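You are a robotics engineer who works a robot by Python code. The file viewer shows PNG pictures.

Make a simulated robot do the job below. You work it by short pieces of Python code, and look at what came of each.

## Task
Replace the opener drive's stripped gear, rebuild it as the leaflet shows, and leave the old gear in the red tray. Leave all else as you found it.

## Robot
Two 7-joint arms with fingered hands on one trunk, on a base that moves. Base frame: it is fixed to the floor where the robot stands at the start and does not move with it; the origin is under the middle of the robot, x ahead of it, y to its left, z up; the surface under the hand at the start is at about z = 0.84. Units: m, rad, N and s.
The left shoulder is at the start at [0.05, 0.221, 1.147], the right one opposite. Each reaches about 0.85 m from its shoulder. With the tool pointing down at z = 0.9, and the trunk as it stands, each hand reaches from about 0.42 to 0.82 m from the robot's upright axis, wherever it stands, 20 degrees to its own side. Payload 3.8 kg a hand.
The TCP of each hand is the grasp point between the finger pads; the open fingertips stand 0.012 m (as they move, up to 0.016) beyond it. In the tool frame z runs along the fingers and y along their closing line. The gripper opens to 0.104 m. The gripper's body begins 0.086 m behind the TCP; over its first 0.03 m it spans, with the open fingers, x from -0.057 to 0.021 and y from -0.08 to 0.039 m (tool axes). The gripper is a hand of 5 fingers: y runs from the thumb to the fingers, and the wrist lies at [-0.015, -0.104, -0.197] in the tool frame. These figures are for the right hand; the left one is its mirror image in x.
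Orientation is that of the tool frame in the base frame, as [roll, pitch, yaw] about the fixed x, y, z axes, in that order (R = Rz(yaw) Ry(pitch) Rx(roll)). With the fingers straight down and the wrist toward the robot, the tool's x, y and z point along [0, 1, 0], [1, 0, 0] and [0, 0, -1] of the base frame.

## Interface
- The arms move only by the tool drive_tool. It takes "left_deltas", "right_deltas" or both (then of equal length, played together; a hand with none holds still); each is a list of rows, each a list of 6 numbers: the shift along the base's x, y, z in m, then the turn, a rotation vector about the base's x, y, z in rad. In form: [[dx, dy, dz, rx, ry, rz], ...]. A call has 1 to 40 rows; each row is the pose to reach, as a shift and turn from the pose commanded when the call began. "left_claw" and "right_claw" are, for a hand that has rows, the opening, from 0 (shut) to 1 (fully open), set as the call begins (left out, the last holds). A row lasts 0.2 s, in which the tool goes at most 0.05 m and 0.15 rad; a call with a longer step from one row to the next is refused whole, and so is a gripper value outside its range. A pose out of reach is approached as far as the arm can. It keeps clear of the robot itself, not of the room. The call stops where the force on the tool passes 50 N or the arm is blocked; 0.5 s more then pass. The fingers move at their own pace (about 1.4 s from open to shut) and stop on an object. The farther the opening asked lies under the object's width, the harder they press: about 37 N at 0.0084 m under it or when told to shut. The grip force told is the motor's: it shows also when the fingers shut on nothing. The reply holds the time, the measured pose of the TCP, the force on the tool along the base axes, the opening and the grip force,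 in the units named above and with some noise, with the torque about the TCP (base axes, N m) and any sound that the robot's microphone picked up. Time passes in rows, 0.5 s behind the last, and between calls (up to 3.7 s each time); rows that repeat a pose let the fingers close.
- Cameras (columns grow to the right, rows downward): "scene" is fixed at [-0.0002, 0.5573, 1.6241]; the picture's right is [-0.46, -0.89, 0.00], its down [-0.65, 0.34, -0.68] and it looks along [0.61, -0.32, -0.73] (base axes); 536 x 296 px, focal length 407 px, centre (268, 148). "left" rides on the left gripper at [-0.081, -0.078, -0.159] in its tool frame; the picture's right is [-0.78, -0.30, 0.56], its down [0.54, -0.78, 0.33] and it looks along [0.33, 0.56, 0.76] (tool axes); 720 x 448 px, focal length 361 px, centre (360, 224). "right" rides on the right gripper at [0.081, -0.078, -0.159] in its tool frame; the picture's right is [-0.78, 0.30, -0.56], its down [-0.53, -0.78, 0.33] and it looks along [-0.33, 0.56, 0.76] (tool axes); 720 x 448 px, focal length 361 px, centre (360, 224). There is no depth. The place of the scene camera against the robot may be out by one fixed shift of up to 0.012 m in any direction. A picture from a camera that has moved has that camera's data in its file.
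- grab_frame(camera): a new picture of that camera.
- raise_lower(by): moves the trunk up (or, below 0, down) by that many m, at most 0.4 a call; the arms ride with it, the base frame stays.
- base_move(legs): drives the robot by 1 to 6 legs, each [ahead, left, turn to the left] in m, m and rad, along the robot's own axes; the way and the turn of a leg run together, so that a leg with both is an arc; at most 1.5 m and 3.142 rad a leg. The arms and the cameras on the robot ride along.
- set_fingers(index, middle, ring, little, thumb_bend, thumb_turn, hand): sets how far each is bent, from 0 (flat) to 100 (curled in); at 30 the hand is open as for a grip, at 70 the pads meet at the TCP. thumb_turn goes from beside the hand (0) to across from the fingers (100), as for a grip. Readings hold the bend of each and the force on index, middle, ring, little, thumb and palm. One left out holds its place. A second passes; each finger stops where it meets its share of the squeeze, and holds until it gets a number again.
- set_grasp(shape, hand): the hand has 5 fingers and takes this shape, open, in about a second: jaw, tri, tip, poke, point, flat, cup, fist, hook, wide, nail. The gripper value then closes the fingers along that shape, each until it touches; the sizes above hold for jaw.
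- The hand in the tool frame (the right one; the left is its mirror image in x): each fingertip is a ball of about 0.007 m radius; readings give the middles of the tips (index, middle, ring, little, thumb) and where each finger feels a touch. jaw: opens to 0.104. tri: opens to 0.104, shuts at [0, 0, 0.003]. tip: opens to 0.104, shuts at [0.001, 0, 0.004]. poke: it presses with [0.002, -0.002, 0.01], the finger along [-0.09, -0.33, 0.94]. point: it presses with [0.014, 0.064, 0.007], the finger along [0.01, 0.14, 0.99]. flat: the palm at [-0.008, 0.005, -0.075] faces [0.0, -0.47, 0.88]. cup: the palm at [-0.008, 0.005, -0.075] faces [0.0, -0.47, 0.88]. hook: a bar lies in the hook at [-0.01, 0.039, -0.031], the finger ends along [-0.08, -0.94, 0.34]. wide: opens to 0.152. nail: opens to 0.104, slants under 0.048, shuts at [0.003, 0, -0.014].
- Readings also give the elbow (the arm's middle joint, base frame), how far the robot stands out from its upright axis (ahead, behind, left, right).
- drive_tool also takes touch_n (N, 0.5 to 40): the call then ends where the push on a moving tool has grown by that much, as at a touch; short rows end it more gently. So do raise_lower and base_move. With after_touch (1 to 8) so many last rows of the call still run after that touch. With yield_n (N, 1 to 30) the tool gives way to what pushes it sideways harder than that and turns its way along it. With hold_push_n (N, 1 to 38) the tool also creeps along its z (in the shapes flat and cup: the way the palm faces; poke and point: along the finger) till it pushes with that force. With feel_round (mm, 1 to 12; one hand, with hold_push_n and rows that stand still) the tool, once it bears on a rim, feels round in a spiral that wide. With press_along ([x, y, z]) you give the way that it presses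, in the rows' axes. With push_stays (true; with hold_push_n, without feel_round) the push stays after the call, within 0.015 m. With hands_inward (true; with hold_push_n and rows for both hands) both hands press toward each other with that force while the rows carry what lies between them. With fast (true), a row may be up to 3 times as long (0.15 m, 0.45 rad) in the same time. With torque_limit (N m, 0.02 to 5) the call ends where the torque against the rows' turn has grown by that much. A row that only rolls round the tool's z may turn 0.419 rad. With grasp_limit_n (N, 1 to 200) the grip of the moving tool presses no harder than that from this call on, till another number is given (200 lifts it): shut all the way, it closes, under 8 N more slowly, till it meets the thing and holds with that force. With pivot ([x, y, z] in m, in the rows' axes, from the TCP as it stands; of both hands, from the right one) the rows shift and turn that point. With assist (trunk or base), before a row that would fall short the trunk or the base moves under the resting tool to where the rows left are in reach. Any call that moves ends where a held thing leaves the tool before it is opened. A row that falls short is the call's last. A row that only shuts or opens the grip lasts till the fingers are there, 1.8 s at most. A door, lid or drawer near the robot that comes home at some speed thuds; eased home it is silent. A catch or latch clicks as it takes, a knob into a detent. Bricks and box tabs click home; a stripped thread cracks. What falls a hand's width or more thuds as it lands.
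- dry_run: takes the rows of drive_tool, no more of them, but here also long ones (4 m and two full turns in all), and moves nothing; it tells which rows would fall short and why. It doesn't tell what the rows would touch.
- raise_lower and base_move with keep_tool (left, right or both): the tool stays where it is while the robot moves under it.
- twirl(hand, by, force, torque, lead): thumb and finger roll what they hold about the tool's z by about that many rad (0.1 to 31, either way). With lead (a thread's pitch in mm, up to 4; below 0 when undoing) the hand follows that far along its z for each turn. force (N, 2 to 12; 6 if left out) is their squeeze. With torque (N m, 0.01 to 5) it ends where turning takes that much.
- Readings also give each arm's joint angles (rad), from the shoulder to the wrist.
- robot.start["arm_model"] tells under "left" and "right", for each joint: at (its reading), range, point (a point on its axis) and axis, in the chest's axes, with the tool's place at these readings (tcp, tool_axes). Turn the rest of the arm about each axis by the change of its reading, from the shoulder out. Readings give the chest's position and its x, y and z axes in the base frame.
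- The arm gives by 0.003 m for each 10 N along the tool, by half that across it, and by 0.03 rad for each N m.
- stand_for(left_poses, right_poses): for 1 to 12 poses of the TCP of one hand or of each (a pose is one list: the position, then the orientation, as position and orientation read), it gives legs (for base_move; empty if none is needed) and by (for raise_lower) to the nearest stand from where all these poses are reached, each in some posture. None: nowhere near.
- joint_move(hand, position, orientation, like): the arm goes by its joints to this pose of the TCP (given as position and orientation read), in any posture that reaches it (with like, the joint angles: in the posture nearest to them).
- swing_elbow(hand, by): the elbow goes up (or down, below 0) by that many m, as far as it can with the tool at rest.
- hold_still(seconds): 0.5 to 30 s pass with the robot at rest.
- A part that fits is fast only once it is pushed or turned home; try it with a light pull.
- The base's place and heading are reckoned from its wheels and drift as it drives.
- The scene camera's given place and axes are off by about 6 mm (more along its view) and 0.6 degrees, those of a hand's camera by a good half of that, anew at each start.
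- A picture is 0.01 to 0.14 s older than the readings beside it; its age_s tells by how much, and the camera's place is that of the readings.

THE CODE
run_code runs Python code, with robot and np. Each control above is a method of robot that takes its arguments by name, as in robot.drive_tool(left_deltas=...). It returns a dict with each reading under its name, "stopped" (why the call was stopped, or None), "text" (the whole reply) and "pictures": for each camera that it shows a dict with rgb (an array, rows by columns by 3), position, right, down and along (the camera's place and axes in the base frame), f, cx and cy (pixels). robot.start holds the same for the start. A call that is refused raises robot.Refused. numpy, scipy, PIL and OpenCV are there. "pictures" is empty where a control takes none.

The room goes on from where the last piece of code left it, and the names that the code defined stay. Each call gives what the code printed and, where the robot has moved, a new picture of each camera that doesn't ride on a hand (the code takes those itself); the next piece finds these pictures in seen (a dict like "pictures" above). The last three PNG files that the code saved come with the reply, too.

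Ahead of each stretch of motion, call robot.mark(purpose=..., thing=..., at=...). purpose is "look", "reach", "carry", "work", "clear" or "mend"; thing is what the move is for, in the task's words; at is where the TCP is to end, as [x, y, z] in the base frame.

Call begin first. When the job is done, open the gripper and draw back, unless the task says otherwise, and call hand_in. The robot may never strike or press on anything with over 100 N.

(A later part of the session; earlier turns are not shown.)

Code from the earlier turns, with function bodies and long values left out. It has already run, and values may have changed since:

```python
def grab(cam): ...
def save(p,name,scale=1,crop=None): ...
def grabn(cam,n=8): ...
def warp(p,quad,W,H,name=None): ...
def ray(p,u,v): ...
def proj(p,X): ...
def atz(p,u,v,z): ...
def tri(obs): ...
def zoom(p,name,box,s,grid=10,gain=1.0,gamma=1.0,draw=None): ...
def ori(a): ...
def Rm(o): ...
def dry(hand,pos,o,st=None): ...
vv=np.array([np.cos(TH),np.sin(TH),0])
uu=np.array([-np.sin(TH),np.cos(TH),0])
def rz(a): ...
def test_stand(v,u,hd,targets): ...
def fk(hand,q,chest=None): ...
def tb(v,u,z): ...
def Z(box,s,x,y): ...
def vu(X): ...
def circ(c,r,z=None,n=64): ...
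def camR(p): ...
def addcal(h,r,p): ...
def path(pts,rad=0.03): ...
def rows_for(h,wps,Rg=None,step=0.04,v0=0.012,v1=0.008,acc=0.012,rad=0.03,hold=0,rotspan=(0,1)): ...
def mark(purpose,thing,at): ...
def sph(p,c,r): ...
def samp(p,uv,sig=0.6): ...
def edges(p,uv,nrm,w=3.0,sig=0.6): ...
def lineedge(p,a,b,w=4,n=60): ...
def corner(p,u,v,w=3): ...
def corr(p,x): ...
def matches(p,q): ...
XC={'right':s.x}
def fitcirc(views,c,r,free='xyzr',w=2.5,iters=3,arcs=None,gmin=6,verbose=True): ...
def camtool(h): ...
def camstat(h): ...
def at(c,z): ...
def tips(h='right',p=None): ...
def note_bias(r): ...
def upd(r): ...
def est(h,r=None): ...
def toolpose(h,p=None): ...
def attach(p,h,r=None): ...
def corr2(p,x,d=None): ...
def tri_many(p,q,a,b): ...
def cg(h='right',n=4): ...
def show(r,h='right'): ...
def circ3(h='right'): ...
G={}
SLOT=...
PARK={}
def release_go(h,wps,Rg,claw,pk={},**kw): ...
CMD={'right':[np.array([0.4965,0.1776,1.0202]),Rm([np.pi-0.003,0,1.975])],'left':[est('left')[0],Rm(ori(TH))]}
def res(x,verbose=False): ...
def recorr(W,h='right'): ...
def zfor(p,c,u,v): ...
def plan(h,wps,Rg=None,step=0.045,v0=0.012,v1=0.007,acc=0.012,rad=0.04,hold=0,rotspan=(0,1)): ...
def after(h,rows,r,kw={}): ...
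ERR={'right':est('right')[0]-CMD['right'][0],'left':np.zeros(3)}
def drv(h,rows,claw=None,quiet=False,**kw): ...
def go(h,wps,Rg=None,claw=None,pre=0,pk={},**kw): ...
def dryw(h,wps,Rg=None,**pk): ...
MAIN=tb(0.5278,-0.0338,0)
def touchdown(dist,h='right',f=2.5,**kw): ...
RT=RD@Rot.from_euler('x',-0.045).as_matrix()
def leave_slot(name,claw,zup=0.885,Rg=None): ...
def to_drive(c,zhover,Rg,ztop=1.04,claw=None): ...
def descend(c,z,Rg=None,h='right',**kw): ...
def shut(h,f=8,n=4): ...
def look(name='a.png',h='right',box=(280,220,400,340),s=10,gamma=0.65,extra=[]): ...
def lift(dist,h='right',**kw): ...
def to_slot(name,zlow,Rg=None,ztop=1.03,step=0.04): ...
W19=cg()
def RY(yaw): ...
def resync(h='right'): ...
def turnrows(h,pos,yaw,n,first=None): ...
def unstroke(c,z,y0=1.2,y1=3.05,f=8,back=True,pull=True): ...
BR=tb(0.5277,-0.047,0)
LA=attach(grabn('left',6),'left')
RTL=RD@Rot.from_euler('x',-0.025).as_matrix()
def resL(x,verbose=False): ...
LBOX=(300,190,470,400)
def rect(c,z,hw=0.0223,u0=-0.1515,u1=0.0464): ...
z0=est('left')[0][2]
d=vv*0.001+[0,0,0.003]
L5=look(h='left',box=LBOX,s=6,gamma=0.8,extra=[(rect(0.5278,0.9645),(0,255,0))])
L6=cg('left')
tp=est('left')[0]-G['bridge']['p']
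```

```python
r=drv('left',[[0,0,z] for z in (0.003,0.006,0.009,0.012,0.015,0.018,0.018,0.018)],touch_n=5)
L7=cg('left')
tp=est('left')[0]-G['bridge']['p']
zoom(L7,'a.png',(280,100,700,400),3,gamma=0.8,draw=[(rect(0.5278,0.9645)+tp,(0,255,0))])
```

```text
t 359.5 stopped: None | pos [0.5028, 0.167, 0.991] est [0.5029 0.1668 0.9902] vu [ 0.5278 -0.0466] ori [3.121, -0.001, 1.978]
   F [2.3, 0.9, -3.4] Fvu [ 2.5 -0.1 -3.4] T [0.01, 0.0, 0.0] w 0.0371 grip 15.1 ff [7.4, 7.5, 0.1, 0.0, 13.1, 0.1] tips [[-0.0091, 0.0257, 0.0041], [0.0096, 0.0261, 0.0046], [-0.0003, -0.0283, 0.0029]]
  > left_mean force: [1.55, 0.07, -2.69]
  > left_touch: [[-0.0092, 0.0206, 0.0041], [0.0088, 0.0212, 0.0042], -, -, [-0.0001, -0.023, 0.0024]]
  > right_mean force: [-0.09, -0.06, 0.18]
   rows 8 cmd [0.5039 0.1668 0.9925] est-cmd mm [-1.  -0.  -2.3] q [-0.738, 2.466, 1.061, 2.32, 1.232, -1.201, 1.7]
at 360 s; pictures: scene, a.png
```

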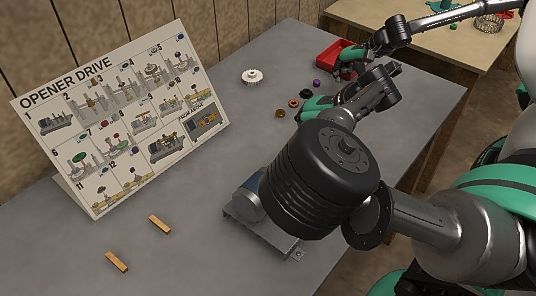

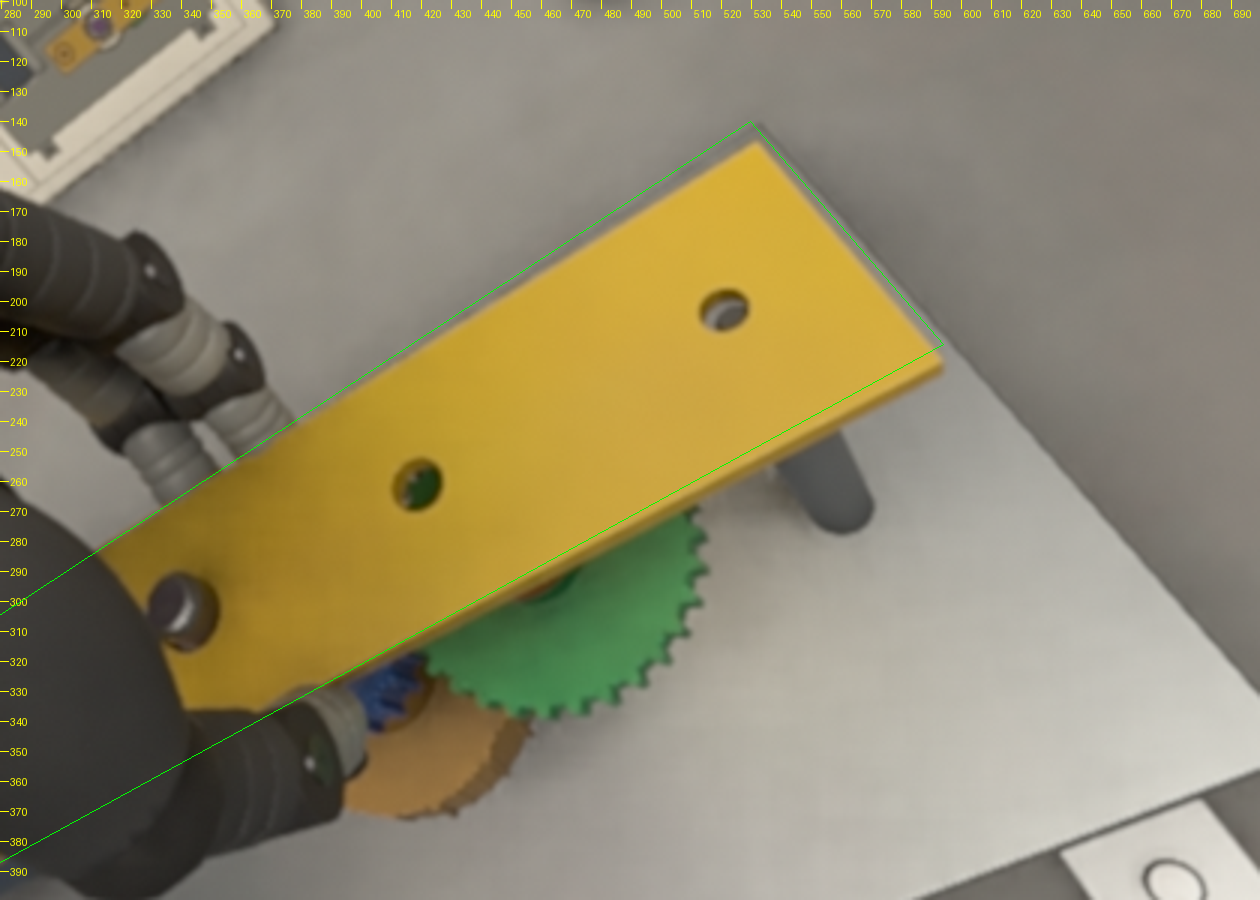

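```python
r=drv('left',[[0,0,z] for z in (0.004,0.009,0.014,0.020,0.028,0.035)],touch_n=5)
L8=cg('left')
tp=est('left')[0]-G['bridge']['p']
zoom(L8,'a.png',(280,100,700,400),3,gamma=0.8,draw=[(rect(0.5278,0.9645)+tp,(0,255,0))])
LAc=corr(LA,XC['left'])
for uv in [(411,171),(426,198),(351,213),(361,241)]: print(vu(atz(LAc,*uv,0.852)))
```

```text
t 361.3 stopped: None | pos [0.5037, 0.1658, 1.026] est [0.504  0.1659 1.0258] vu [ 0.5284 -0.0479] ori [3.121, -0.001, 1.978]
   F [0.7, 0.3, -3.2] Fvu [ 0.8 -0.  -3.2] T [0.01, 0.01, 0.06] w 0.037 grip 14.7 ff [7.1, 6.9, 0.0, 0.0, 14.0, 0.1] tips [[-0.0091, 0.0257, 0.0041], [0.0096, 0.0261, 0.0046], [-0.0003, -0.0283, 0.0029]]
  > left_touch: [[-0.0088, 0.0215, 0.0039], [0.0092, 0.0203, 0.0043], -, -, [0.0005, -0.0229, 0.0039]]
   rows 6 cmd [0.5039 0.1668 1.0275] est-cmd mm [ 0.1 -0.9 -1.7] q [-0.703, 2.445, 1.129, 2.29, 1.335, -1.239, 1.621]
[0.7411 0.2714 0.852 ]
[0.6879 0.2711 0.852 ]
[0.7419 0.3843 0.852 ]
[0.6884 0.3852 0.852 ]
at 361 s; pictures: scene, a.png
```

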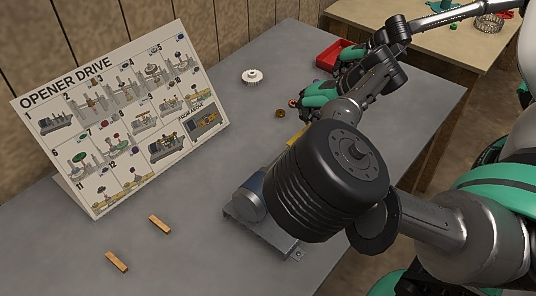

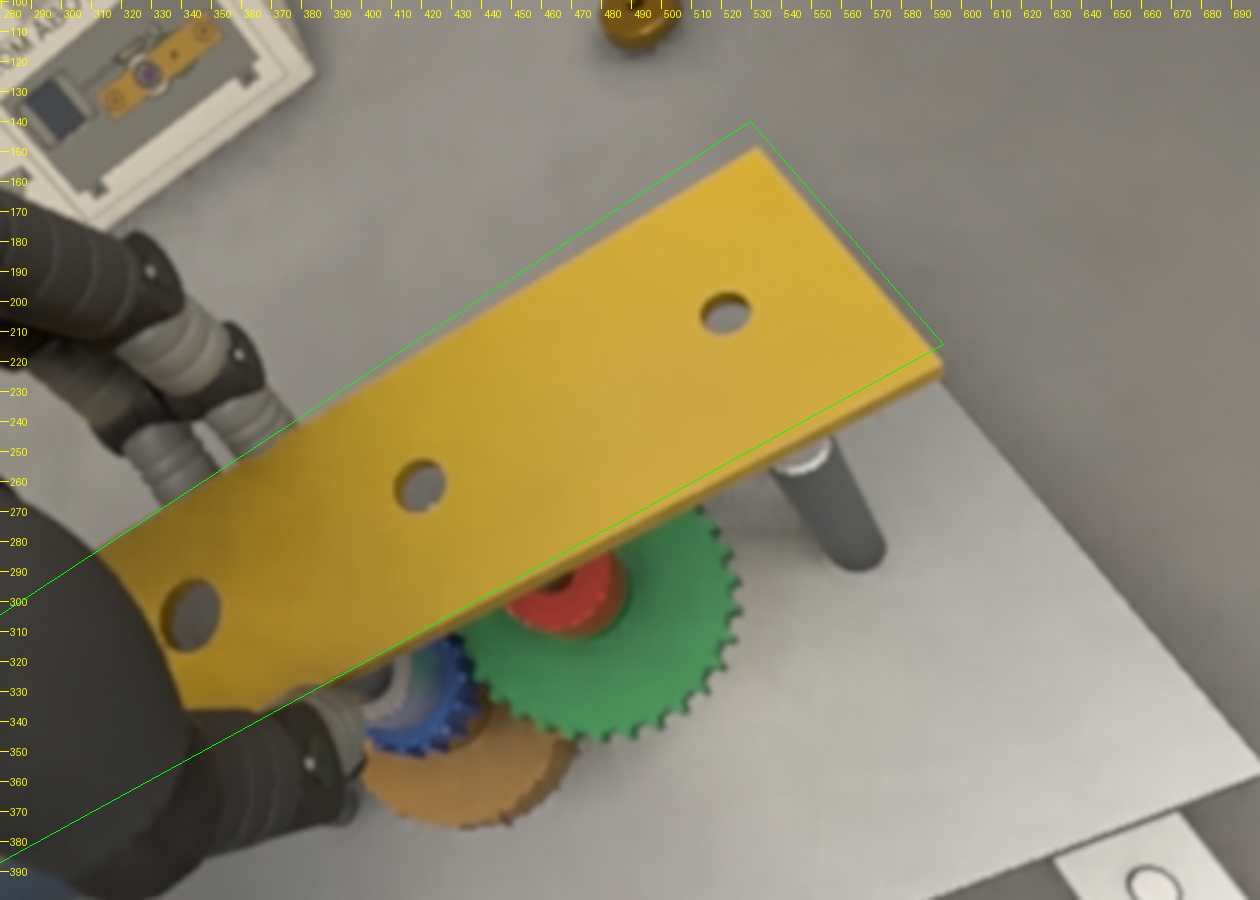

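```python
def drv2(rl,rr,lc=None,rc=None,**kw):
    n=max(len(rl),len(rr)); rl=rl+[rl[-1]]*(n-len(rl)); rr=rr+[rr[-1]]*(n-len(rr))
    a=dict(left_deltas=rl,right_deltas=rr)
    t=robot.dry_run(**a)['text']
    assert t.startswith('every row'),t
    if lc is not None:a['left_claw']=lc
    if rc is not None:a['right_claw']=rc
    r=upd(robot.drive_tool(**a,**kw)); after('left',rl,r,kw); after('right',rr,r,kw)
    for h in ('left','right'): show(r,h); print('   rows',n,'cmd',CMD[h][0],'est-cmd mm',((est(h)[0]-CMD[h][0])*1000).round(1),'q',r[h+'_joint angles'])
    return r
REST=tb(0.715,0.334,0)
IDL=tb(0.5281,-0.0808,0)
mark('carry','yellow bridge',at(REST,0.885))
upd(robot.set_grasp(shape='tri',hand='right'))
p=CMD['left'][0]
rl=plan('left',[at(p,1.04),tb(0.60,0.20,1.035),at(REST,0.95),at(REST,0.885)],None,step=0.035,v0=0.006,acc=0.008,v1=0.005,rad=0.06)
p=CMD['right'][0]
rr=plan('right',[at(p,0.95),at(IDL+(p-IDL)*0.5,1.025),at(IDL,1.03),at(IDL,0.998)],RT,step=0.04,rad=0.05,v1=0.005)
print(len(rl),len(rr))
rr=[[0.]*6]*max(9,len(rl)-len(rr))+rr
r=drv2(rl,rr,rc=0.42)
L9=cg('left');zoom(L9,'b.png',(280,100,700,400),3,gamma=0.8)
W30=cg();zoom(W30,'a.png',(180,190,440,390),6,gamma=0.75)
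```

```text
19 14
t 367.7 stopped: None | pos [0.5231, 0.5905, 0.8839] est [0.5231 0.5905 0.8839] vu [0.7146 0.3342] ori [3.121, -0.001, 1.978]
   F [0.0, 0.3, -2.6] Fvu [ 0.1  0.3 -2.6] T [0.02, -0.02, -0.01] w 0.0374 grip 15.0 ff [7.2, 7.1, 0.1, 0.0, 14.3, 0.0] tips [[-0.0091, 0.0257, 0.0041], [0.0096, 0.0261, 0.0046], [0.0007, -0.0286, 0.003]]
  > left_touch: [[-0.0088, 0.0209, 0.0042], [0.0093, 0.0219, 0.0042], -, -, [0.0007, -0.0228, 0.0036]]
   rows 23 cmd [0.5235 0.5905 0.885 ] est-cmd mm [-0.4  0.  -1.1] q [-0.942, 2.065, 0.658, 1.372, 1.759, -0.508, 0.225]
t 367.7 stopped: None | pos [0.5174, 0.1362, 1.0011] est [0.5166 0.1358 1.0003] vu [ 0.528  -0.0806] ori [3.097, -0.001, 1.984]
   F [-0.5, -0.1, -0.2] Fvu [-0.5  0.1 -0.2] T [-0.01, -0.04, -0.04] w 0.0439 grip 0.0 ff [0.1, 0.0, 0.0, 0.0, 0.0, 0.0] tips [[0.0094, 0.0293, 0.0047], [-0.0091, 0.0285, 0.0041], [-0.0004, -0.0297, 0.003]]
  > left_touch: [[-0.0088, 0.0209, 0.0042], [0.0093, 0.0219, 0.0042], -, -, [0.0007, -0.0228, 0.0036]]
   rows 23 cmd [0.5168 0.1356 0.998 ] est-cmd mm [-0.2  0.2  2.3] q [2.143, 0.394, -1.787, 2.117, -1.941, 1.431, -1.37]
at 368 s; pictures: scene, b.png, a.png
```

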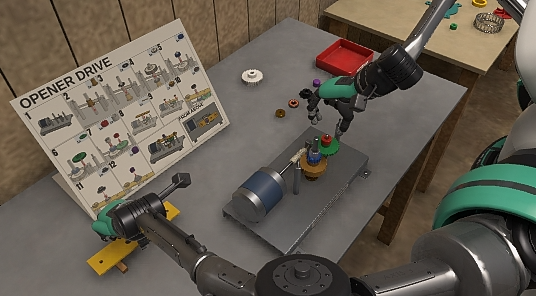

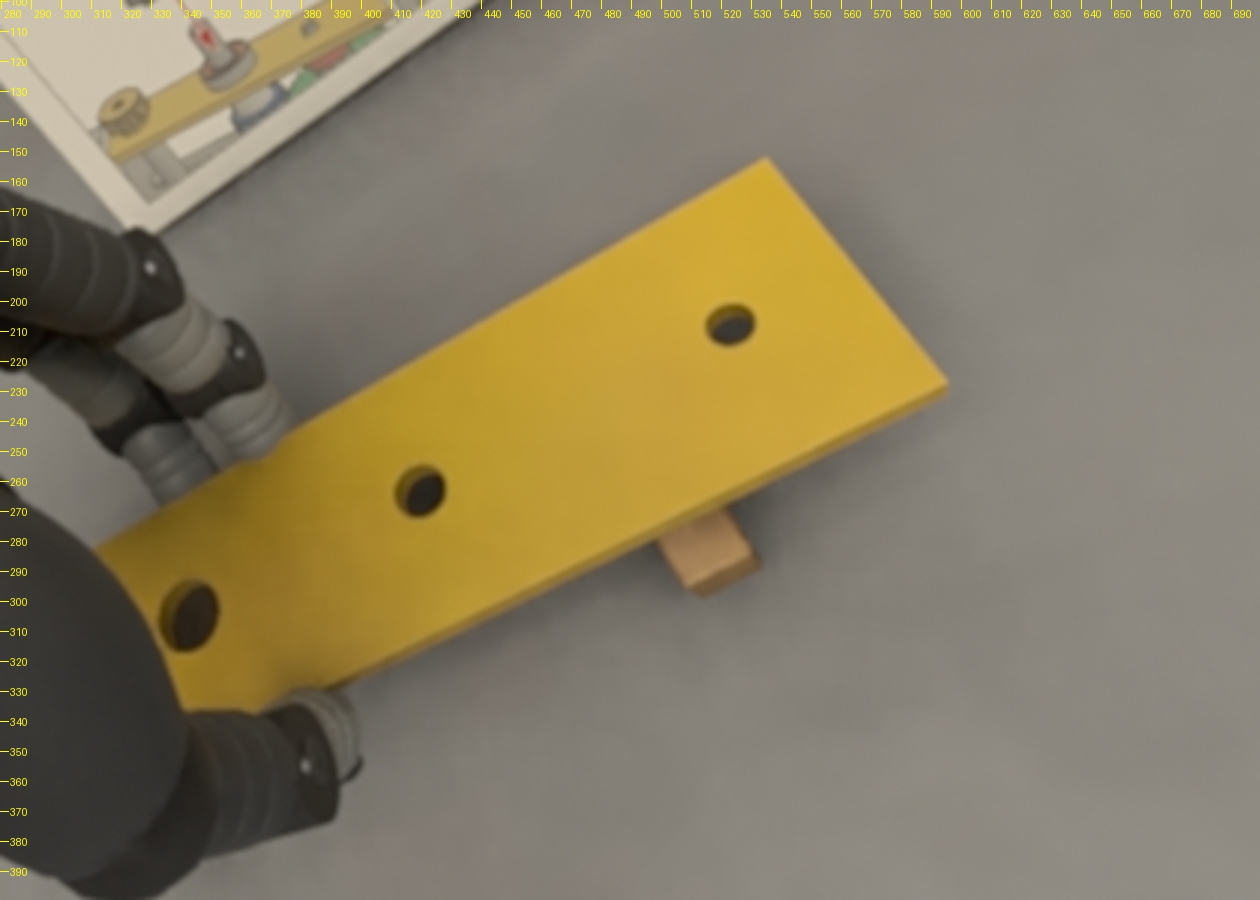

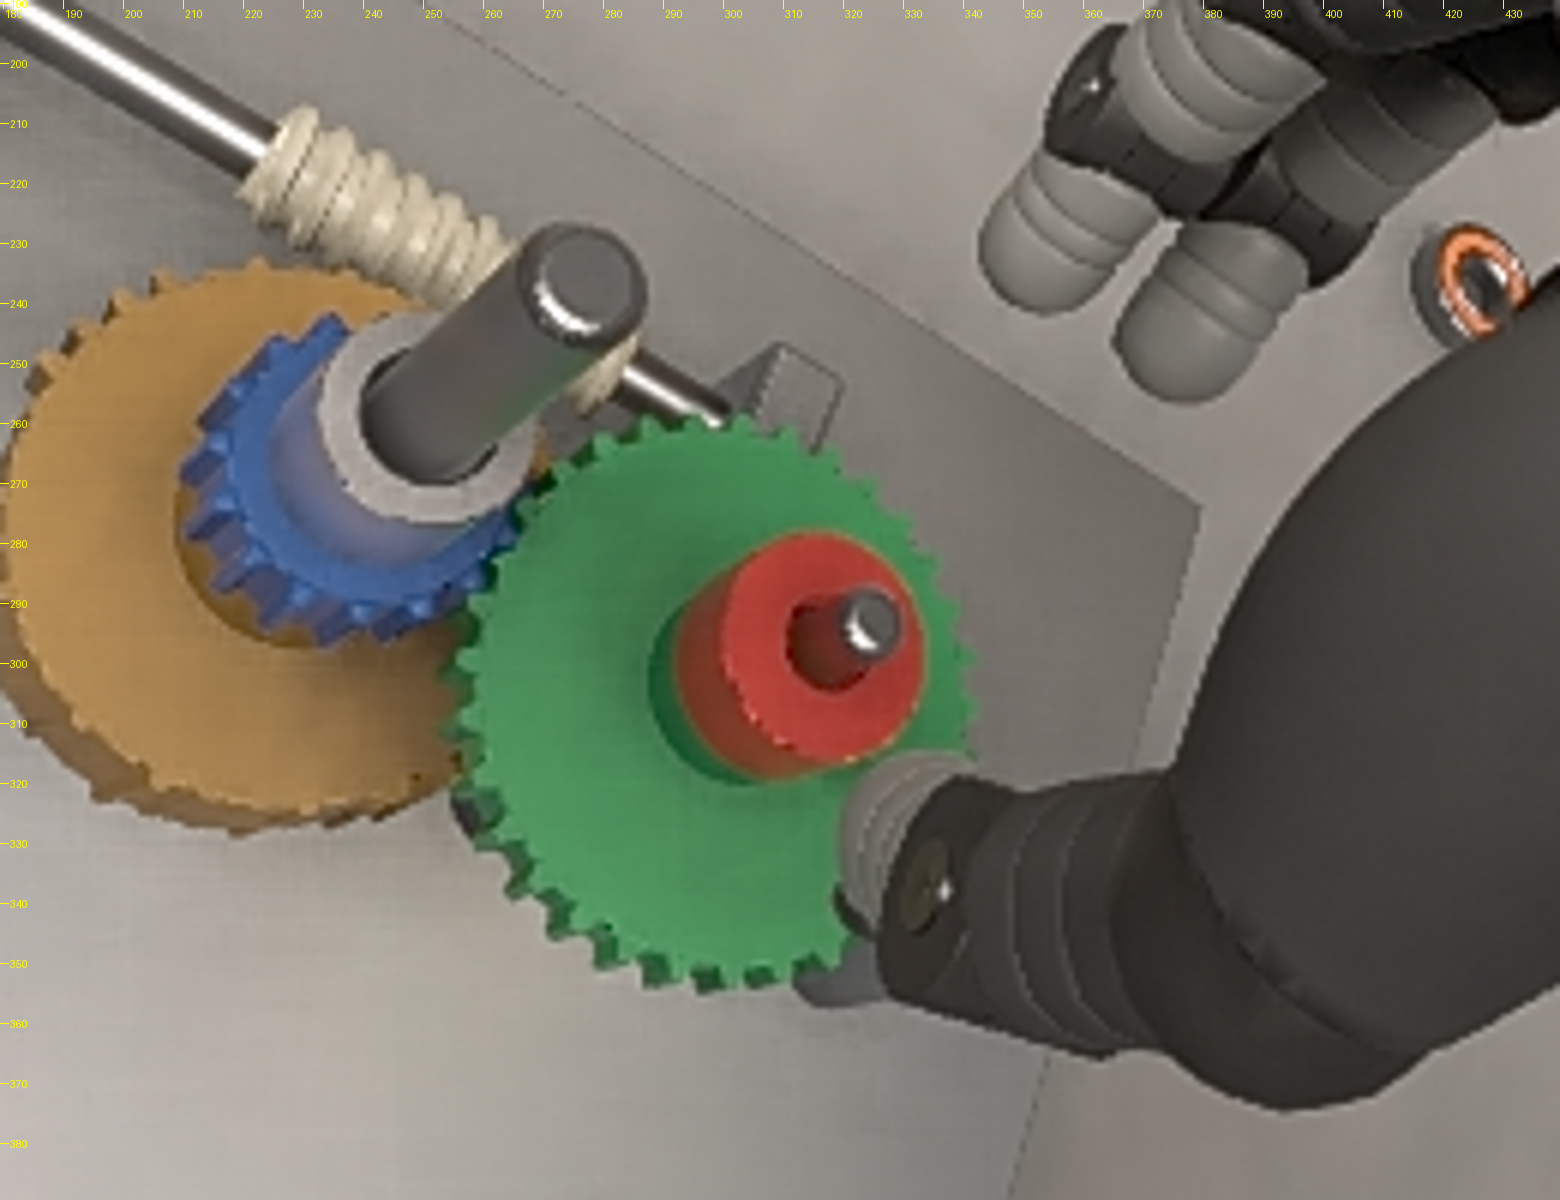

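```python
zoom(W19,'b.png',(85,0,160,55),14,gamma=0.8)
for a,b in [((108,46),(108,36)),((96.5,40),(96,31))]:
    X=atz(W19,*a,0.8415); print(vu(X),zfor(W19,X,*b))
X=atz(L9,514,299,0.8415);print(vu(X),zfor(L9,X,510,295.5))
print('idler top',zfor(W30,IDL,325,293),'red top',zfor(W30,IDL,317,297),'shaft',zfor(W30,MAIN,277.3,235.7),'grey top',zfor(W30,MAIN,251.3,258.5))
r1=fitcirc([W30],at(IDL,0.960),0.0128,free='xyr',w=3)
r2=fitcirc([W30],at(r1,0.950),r1[3],free='z',arcs=[[(-70,70)]],w=3)
r3=fitcirc([W30],at(r1,0.943),r1[3],free='z',arcs=[[(-70,70)]],w=3)
g1=fitcirc([W30],at(MAIN,0.960),0.011,free='xyr',w=3,arcs=[[(-120,120)]])
g2=fitcirc([W30],at(g1,0.945),g1[3],free='z',arcs=[[(-70,70)]],w=3)
dr=[(circ(a,a[3]),(255,255,0)) for a in (r1,r2,r3,g1,g2)]+[(circ(IDL,0.0335,0.942),(255,0,0)),(circ(IDL,0.0335,0.936),(0,0,255)),(circ(MAIN,0.0175,0.944),(255,0,0)),(circ(MAIN,0.0175,0.935),(0,255,255)),(circ(MAIN,0.0145,0.922),(255,255,255)),(circ(MAIN,0.031,0.922),(255,255,255))]
zoom(W30,'a.png',(170,215,350,365),9,gamma=0.75,draw=dr)
```

```text
[0.6859 0.2642 0.8415] (np.float64(0.8539993720844631), array([-0.2,  0.1]))
[0.684  0.2734 0.8415] (np.float64(0.8524021134372533), array([-0.3,  0.2]))
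[0.6884 0.2762 0.8415] (np.float64(0.8502493086749559), array([ 0.1, -0.1]))
idler top (np.float64(0.9677432862410554), array([-0.2, -0.7])) red top (np.float64(0.9574454177271158), array([-0.3, -0.9])) shaft (np.float64(0.9962793400176665), array([ 0. , -0.2])) grey top (np.float64(0.9577440583642697), array([ 0. , -0.5]))
circle [0.5152 0.135  0.96   0.0119] vu [ 0.5264 -0.0807  0.96  ] med 0.11 n 90
circle [0.5152 0.135  0.9488 0.0119] vu [ 0.5264 -0.0807  0.9488] med 0.1 n 47
circle [0.5152 0.135  0.9424 0.0119] vu [ 0.5264 -0.0807  0.9424] med 0.29 n 47
circle [0.4968 0.1778 0.96   0.0107] vu [ 0.5265 -0.0341  0.96  ] med 0.2 n 80
circle [0.4968 0.1778 0.9432 0.0107] vu [ 0.5265 -0.0341  0.9432] med 0.1 n 47
at 368 s; pictures: b.png, a.png
```

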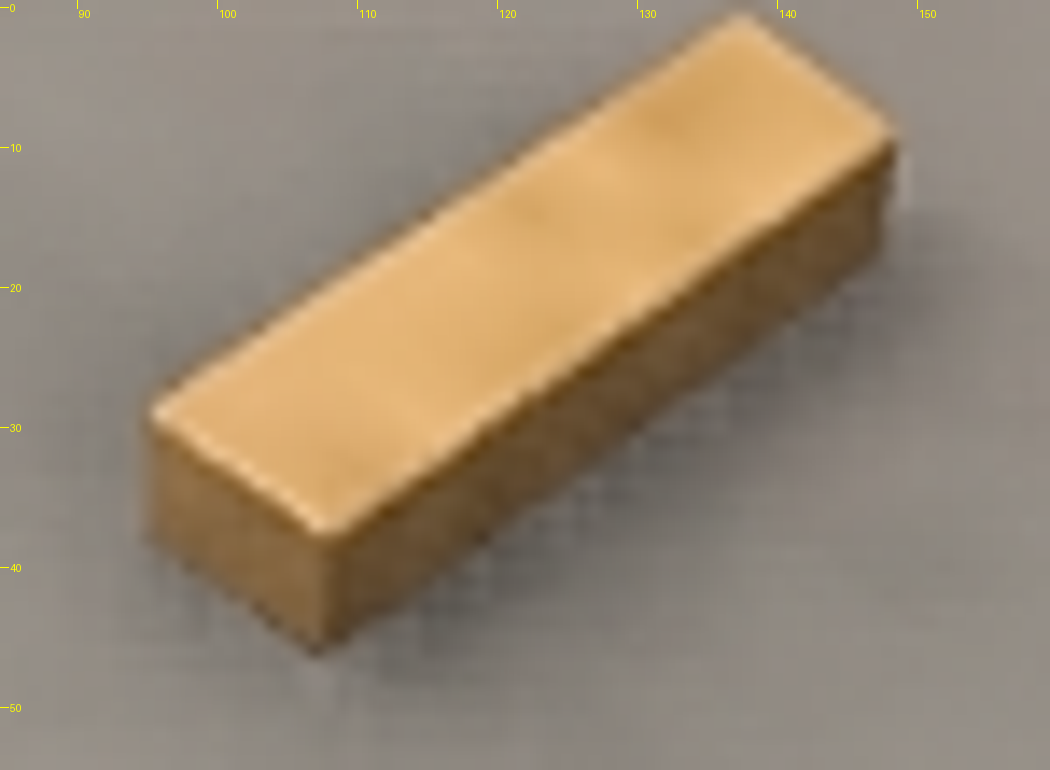

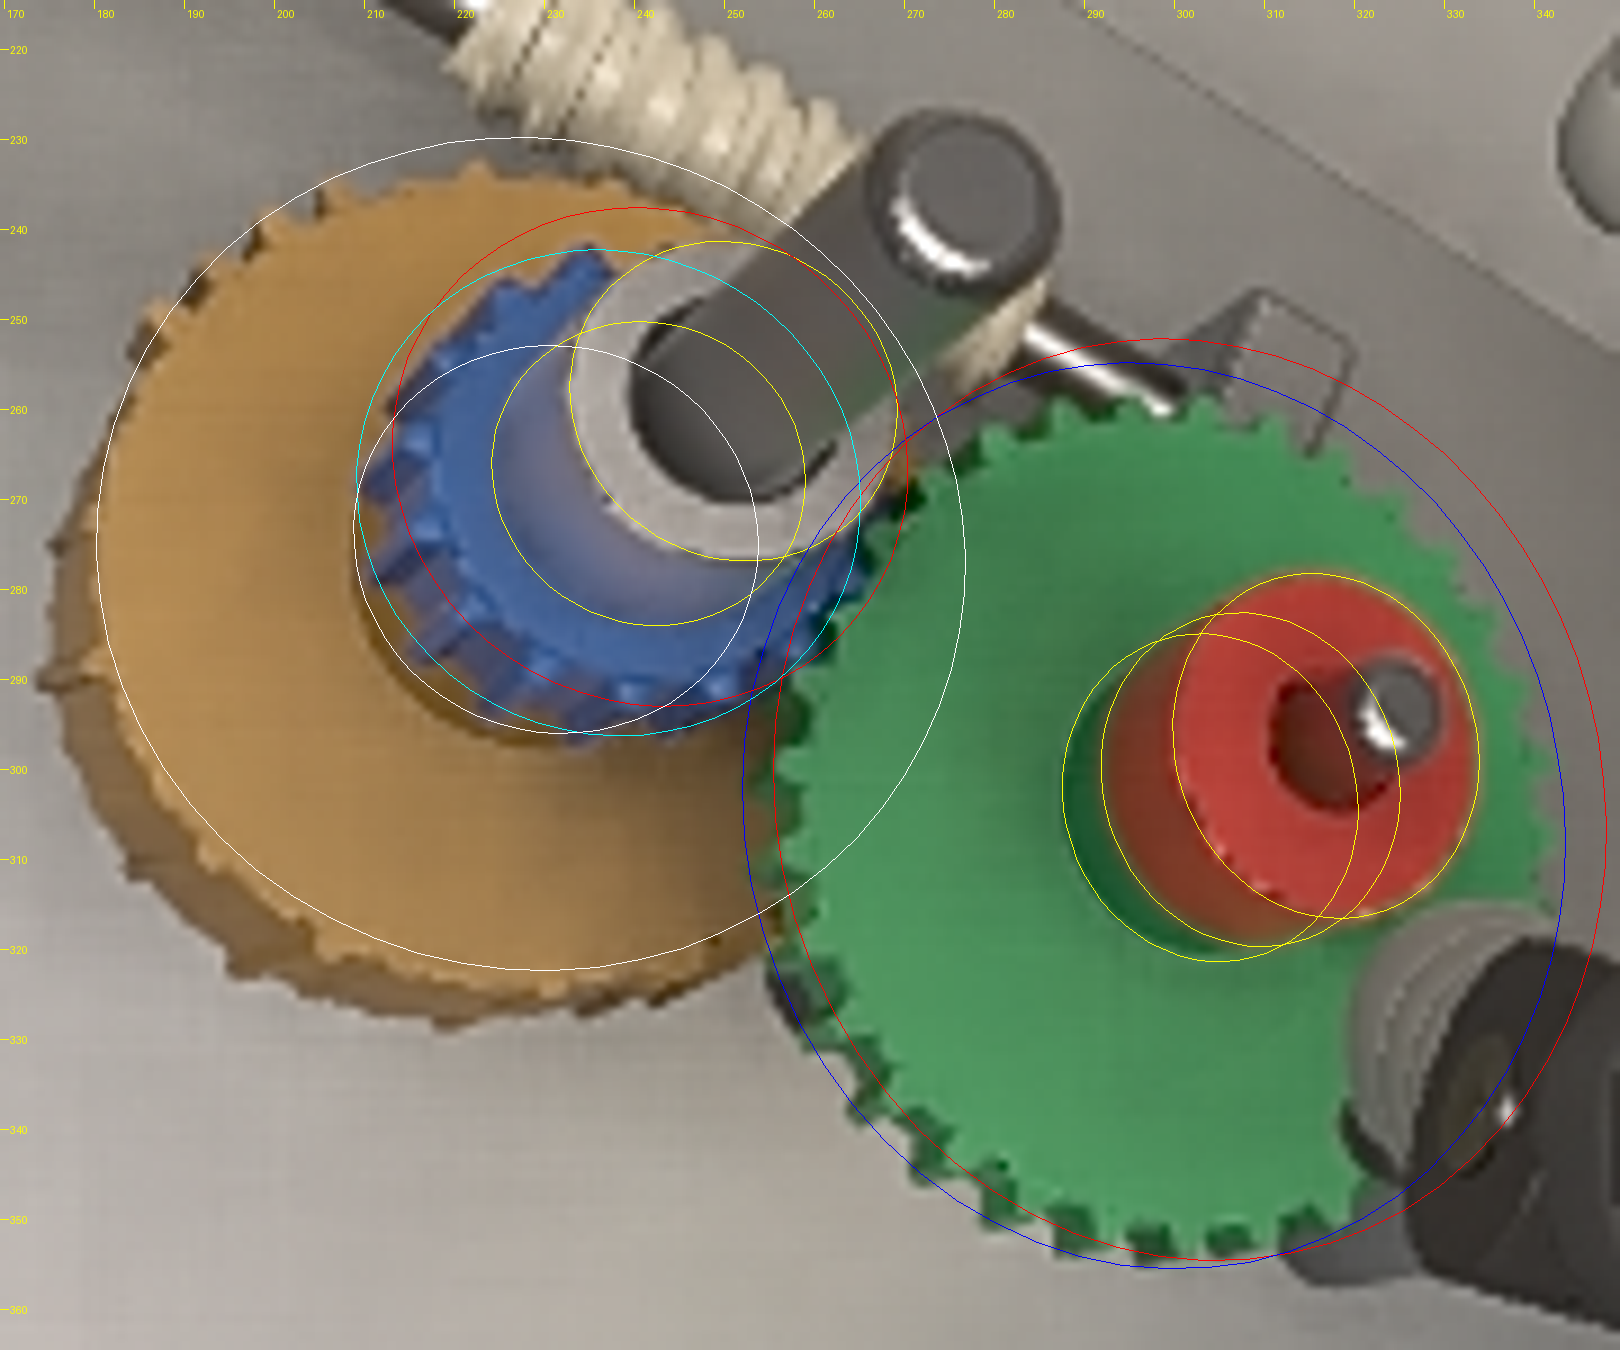

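```python
mark('carry','yellow bridge',at(REST,0.856))
r=drv('left',[[0,0,-0.005*(i+1)] for i in range(7)],touch_n=3.5)
L10=cg('left');zoom(L10,'b.png',(280,100,700,400),3,gamma=0.8)
PARK['bridge']=dict(p=est('left')[0],W=L10,cmd=CMD['left'][0].copy())
```

```text
t 369.8 stopped: stopped in row 7 (left hand): the force on the tool changed by as much as was asked; the commanded pose now lies on the row's line, as far along as the tool got | pos [0.5233, 0.5916, 0.8562] est [0.5237 0.5915 0.856 ] vu [0.7155 0.3349] ori [3.121, -0.001, 1.978]
   F [0.1, -0.5, -1.3] Fvu [-0.1 -0.5 -1.3] T [-0.02, -0.01, 0.01] w 0.0376 grip 14.8 ff [7.6, 6.7, 0.1, 0.1, 14.2, 0.0] tips [[-0.0091, 0.0257, 0.0041], [0.0096, 0.0261, 0.0046], [0.0003, -0.0279, 0.003]]
  > left_touch: [[-0.0093, 0.0207, 0.0033], [0.0088, 0.0204, 0.0038], -, -, [-0.0007, -0.023, 0.003]]
  > stopped in row 7 (left hand): the force on the tool changed by as much as was asked; the commanded pose now lies on the row's line, as far along as the tool got
   rows 7 cmd [0.5235 0.5905 0.8584] est-cmd mm [ 0.1  1.  -2.5] q [-1.021, 2.1, 0.642, 1.333, 1.791, -0.429, 0.216]
at 370 s; pictures: scene, b.png
```

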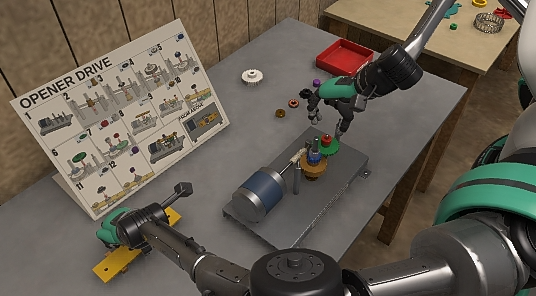

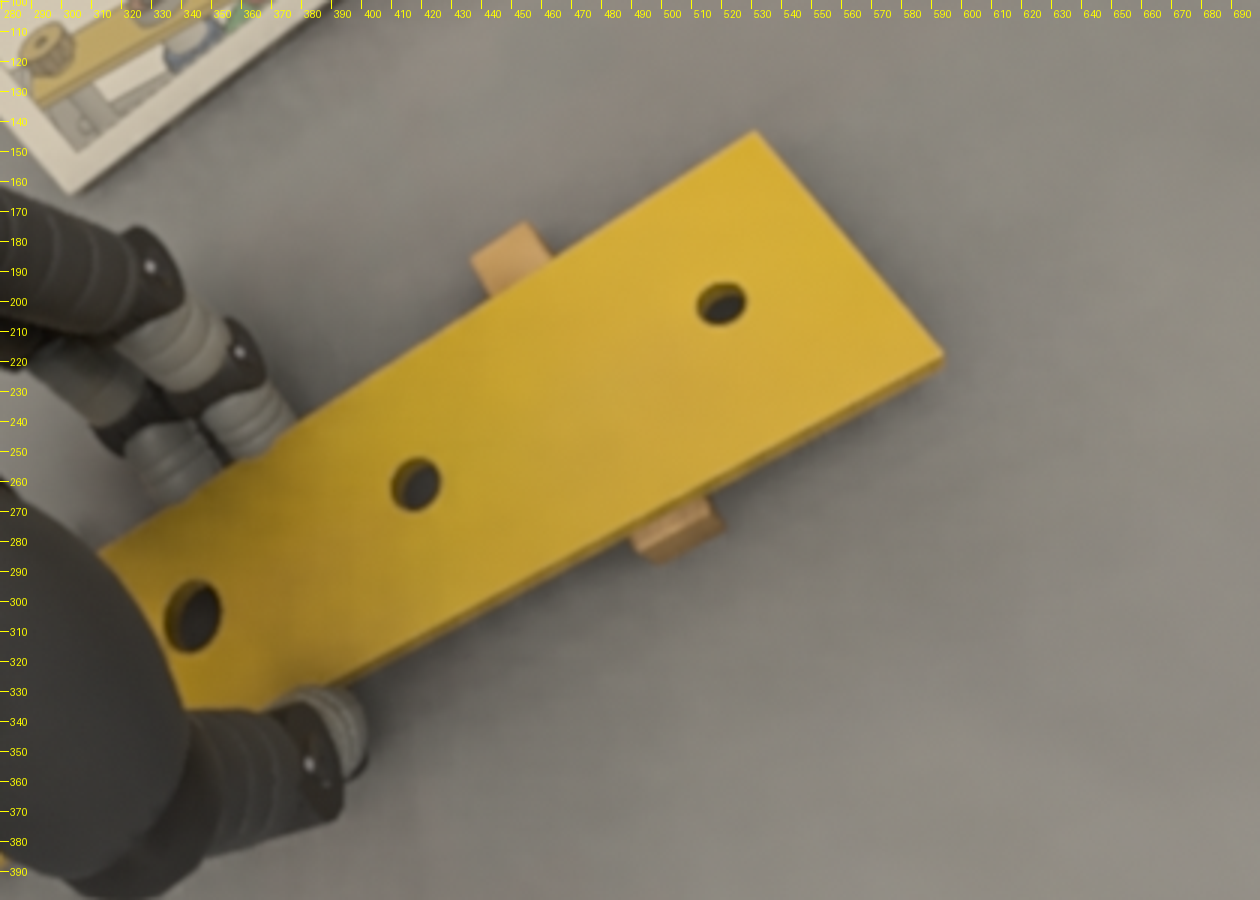

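```python
mark('reach','red spacer',at(IDL,0.9575))
CMD['left'][0][2]=0.856
p=CMD['left'][0]
drv('left',[[0,0,0]],claw=0.58,quiet=True)
rl=plan('left',[at(p,0.99)],None,step=0.04,v0=0.01,v1=0.012,acc=0.015)
tg=at(IDL,0.9575)-np.array([0,0,0.0018])
rr=plan('right',[tg],RT,step=0.012,v1=0.004)
r=drv2(rl,rr)
shut('right',7,4)
W31=look();print(circ3())
L11=cg('left');zoom(L11,'b.png',(280,100,700,448),3,gamma=0.8)
```

```text
t 373.3 stopped: None | pos [0.5223, 0.5872, 0.9891] est [0.5224 0.5874 0.9888] vu [0.7128 0.3316] ori [3.121, -0.001, 1.978]
   F [-0.2, -0.1, 0.1] Fvu [-0.2 -0.   0.1] T [0.0, 0.01, 0.01] w 0.0599 grip 0.1 ff [0.1, 0.0, 0.0, 0.1, 0.0, 0.0] tips [[-0.0085, 0.0372, 0.0039], [0.009, 0.0368, 0.004], [-0.0004, -0.0381, 0.0037]]
   rows 6 cmd [0.5235 0.5905 0.99  ] est-cmd mm [-1.1 -3.1 -1.2] q [-0.672, 2.072, 0.593, 1.4, 1.848, -0.709, 0.176]
t 373.3 stopped: None | pos [0.5169, 0.1351, 0.9584] est [0.5181 0.1346 0.9578] vu [ 0.529  -0.0822] ori [3.097, -0.001, 1.984]
   F [0.1, 0.2, 0.5] Fvu [0.2 0.1 0.5] T [0.04, 0.04, -0.01] w 0.0439 grip 0.1 ff [0.0, 0.0, 0.0, 0.1, 0.1, 0.1] tips [[0.0094, 0.0293, 0.0047], [-0.0091, 0.0285, 0.0041], [-0.0004, -0.0297, 0.003]]
   rows 6 cmd [0.5168 0.1356 0.9557] est-cmd mm [ 1.4 -1.   2.1] q [2.073, 0.375, -1.868, 2.126, -2.053, 1.393, -1.304]
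t 375.6 stopped: None | pos [0.5168, 0.135, 0.9588] est [0.518  0.1351 0.9592] vu [ 0.529  -0.0817] ori [3.097, -0.002, 1.984]
   F [0.7, 0.2, 0.9] Fvu [ 0.7 -0.1  0.9] T [0.0, 0.01, 0.0] w 0.0158 grip 5.5 ff [3.2, 1.6, 0.0, 0.1, 4.8, 0.1] tips [[0.0089, 0.0138, 0.004], [-0.0087, 0.012, 0.004], [-0.0002, -0.0194, 0.004]]
  > left_mean force: [0.0, 0.01, 0.12]
  > right_mean force: [-0.02, -0.03, 0.34]
  > right_touch: [[0.0061, 0.0085, 0.0042], [-0.0051, 0.0081, 0.0041], -, -, [0.0008, -0.0132, 0.0028]]
   rows 4 cmd [0.5168 0.1356 0.9557] est-cmd mm [ 1.2 -0.5  3.5] q [2.075, 0.375, -1.866, 2.126, -2.053, 1.393, -1.304]
(array([ 0.0016, -0.0021]), np.float64(0.010441907700145664), array([0.5156, 0.1358, 0.9551]))
at 376 s; pictures: scene, a.png, b.png
```

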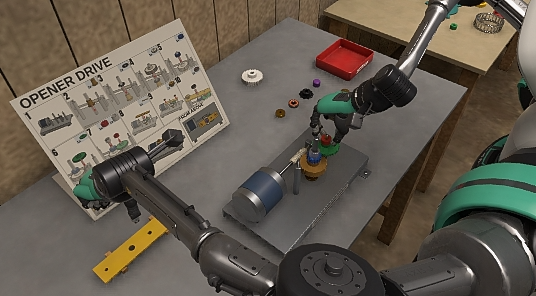

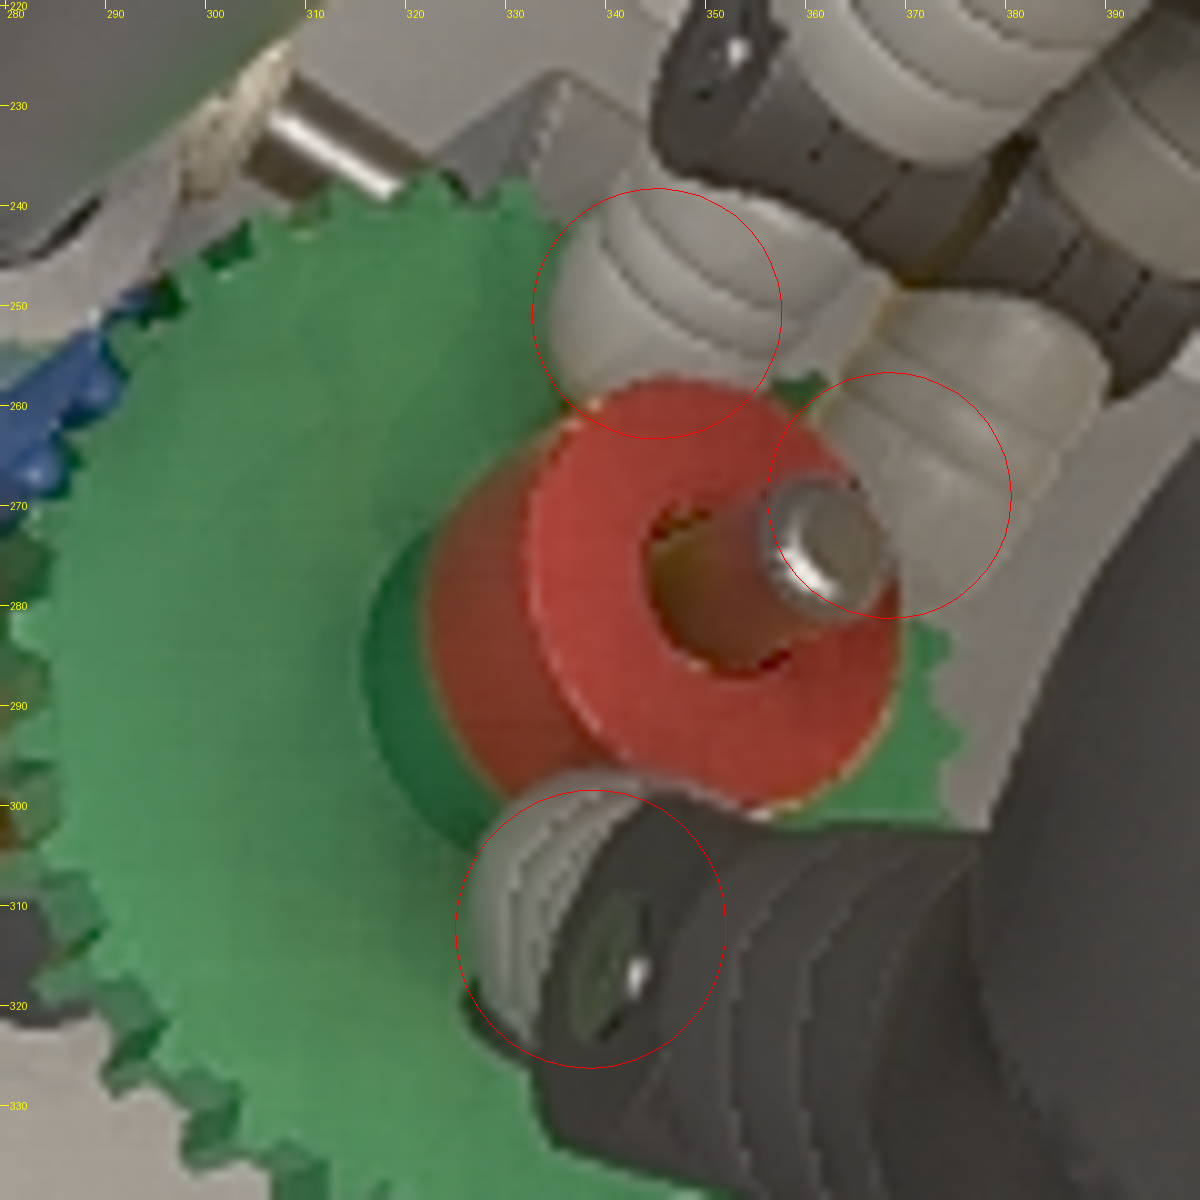

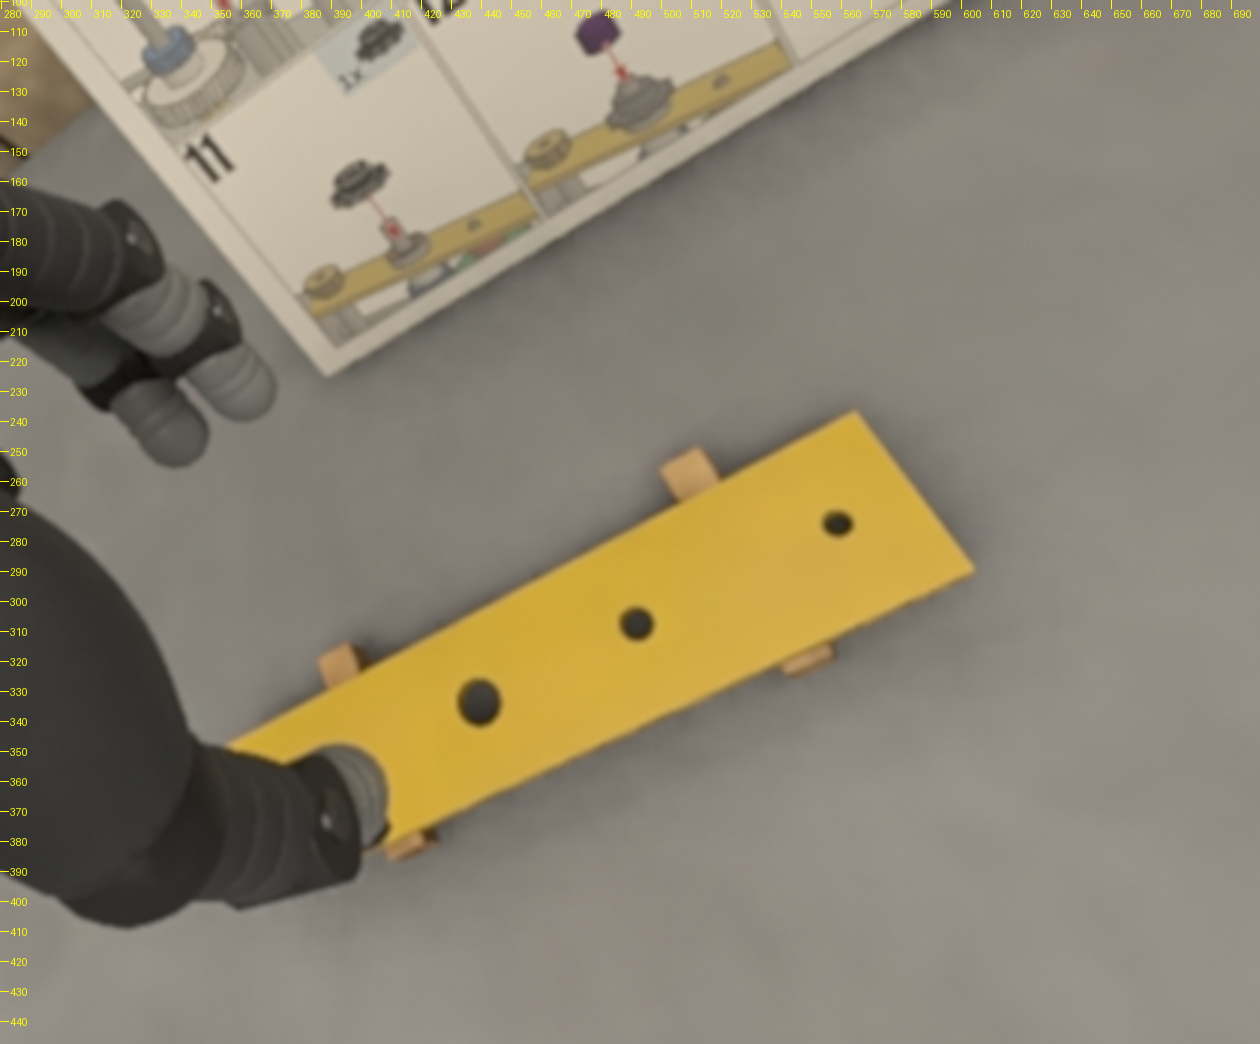

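```python
G['red']=dict(p=est('right')[0],W=W31)
mark('carry','red spacer',at(SLOT['red'],0.854))
r=lift(0.042)
G['red']['held']=look('b.png',box=(260,220,400,350),s=7)
assert r['right_finger forces'][4]>2
to_slot('red',0.864,ztop=1.003,step=0.035)
r=touchdown(0.018)
W32=look()
PARK['red']=dict(p=est('right')[0],W=W32,cmd=CMD['right'][0])
```

```text
t 377.1 stopped: None | pos [0.5139, 0.1371, 1.0005] est [0.5145 0.1372 1.0009] vu [ 0.5267 -0.0784] ori [3.097, -0.002, 1.984]
   F [0.7, 0.5, 0.2] Fvu [0.8 0.2 0.2] T [-0.01, -0.03, -0.01] w 0.0144 grip 7.1 ff [4.1, 2.7, 0.0, 0.0, 6.3, 0.0] tips [[0.0079, 0.0143, 0.0036], [-0.0082, 0.0109, 0.0025], [-0.0004, -0.0187, 0.0031]]
  > right_touch: [[0.0064, 0.0088, 0.004], [-0.0043, 0.0083, 0.0038], -, -, [0.0007, -0.0134, 0.0037]]
   rows 5 cmd [0.5168 0.1356 0.9977] est-cmd mm [-2.3  1.7  3.2] q [2.133, 0.387, -1.785, 2.114, -1.948, 1.433, -1.365]
t 379.9 stopped: None | pos [0.6959, 0.008, 0.8674] est [0.6961 0.0078 0.8673] vu [ 0.642  -0.2693] ori [3.097, -0.002, 1.984]
   F [0.4, -0.2, -0.7] Fvu [ 0.3 -0.3 -0.7] T [0.01, 0.03, 0.05] w 0.0154 grip 6.8 ff [4.6, 1.6, 0.1, 0.1, 6.2, 0.0] tips [[0.0084, 0.0139, 0.0051], [-0.0108, 0.0112, 0.0027], [0.0005, -0.0194, 0.003]]
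  > right_touch: [[0.0078, 0.0082, 0.0039], [-0.005, 0.0069, 0.0032], -, -, [0.0008, -0.0132, 0.0033]]
   rows 12 cmd [0.6946 0.0064 0.864 ] est-cmd mm [1.5 1.5 3.3] q [1.916, 0.874, -2.07, 1.981, -2.323, 0.977, -1.714]
t 381.5 stopped: stopped in row 5 (right hand): the force on the tool changed by as much as was asked; the commanded pose now lies on the row's line, as far along as the tool got | pos [0.6945, 0.0067, 0.8531] est [0.6944 0.007  0.8527] vu [ 0.6401 -0.2694] ori [3.097, -0.002, 1.984]
   F [0.1, 0.7, 0.8] Fvu [0.4 0.6 0.8] T [-0.01, 0.01, 0.0] w 0.0155 grip 7.2 ff [4.7, 1.4, 0.0, 0.0, 7.0, 0.0] tips [[0.0086, 0.0123, 0.0039], [-0.0089, 0.0111, 0.0039], [-0.0009, -0.0195, 0.0031]]
  > right_touch: [[0.0077, 0.0093, 0.0038], [-0.0053, 0.0074, 0.0037], -, -, [0.0007, -0.0148, 0.0041]]
  > stopped in row 5 (right hand): the force on the tool changed by as much as was asked; the commanded pose now lies on the row's line, as far along as the tool got
   rows 5 cmd [0.6946 0.0064 0.8494] est-cmd mm [-0.2  0.6  3.3] q [1.883, 0.867, -2.077, 1.972, -2.363, 0.965, -1.688]
at 382 s; pictures: scene, b.png, a.png
```

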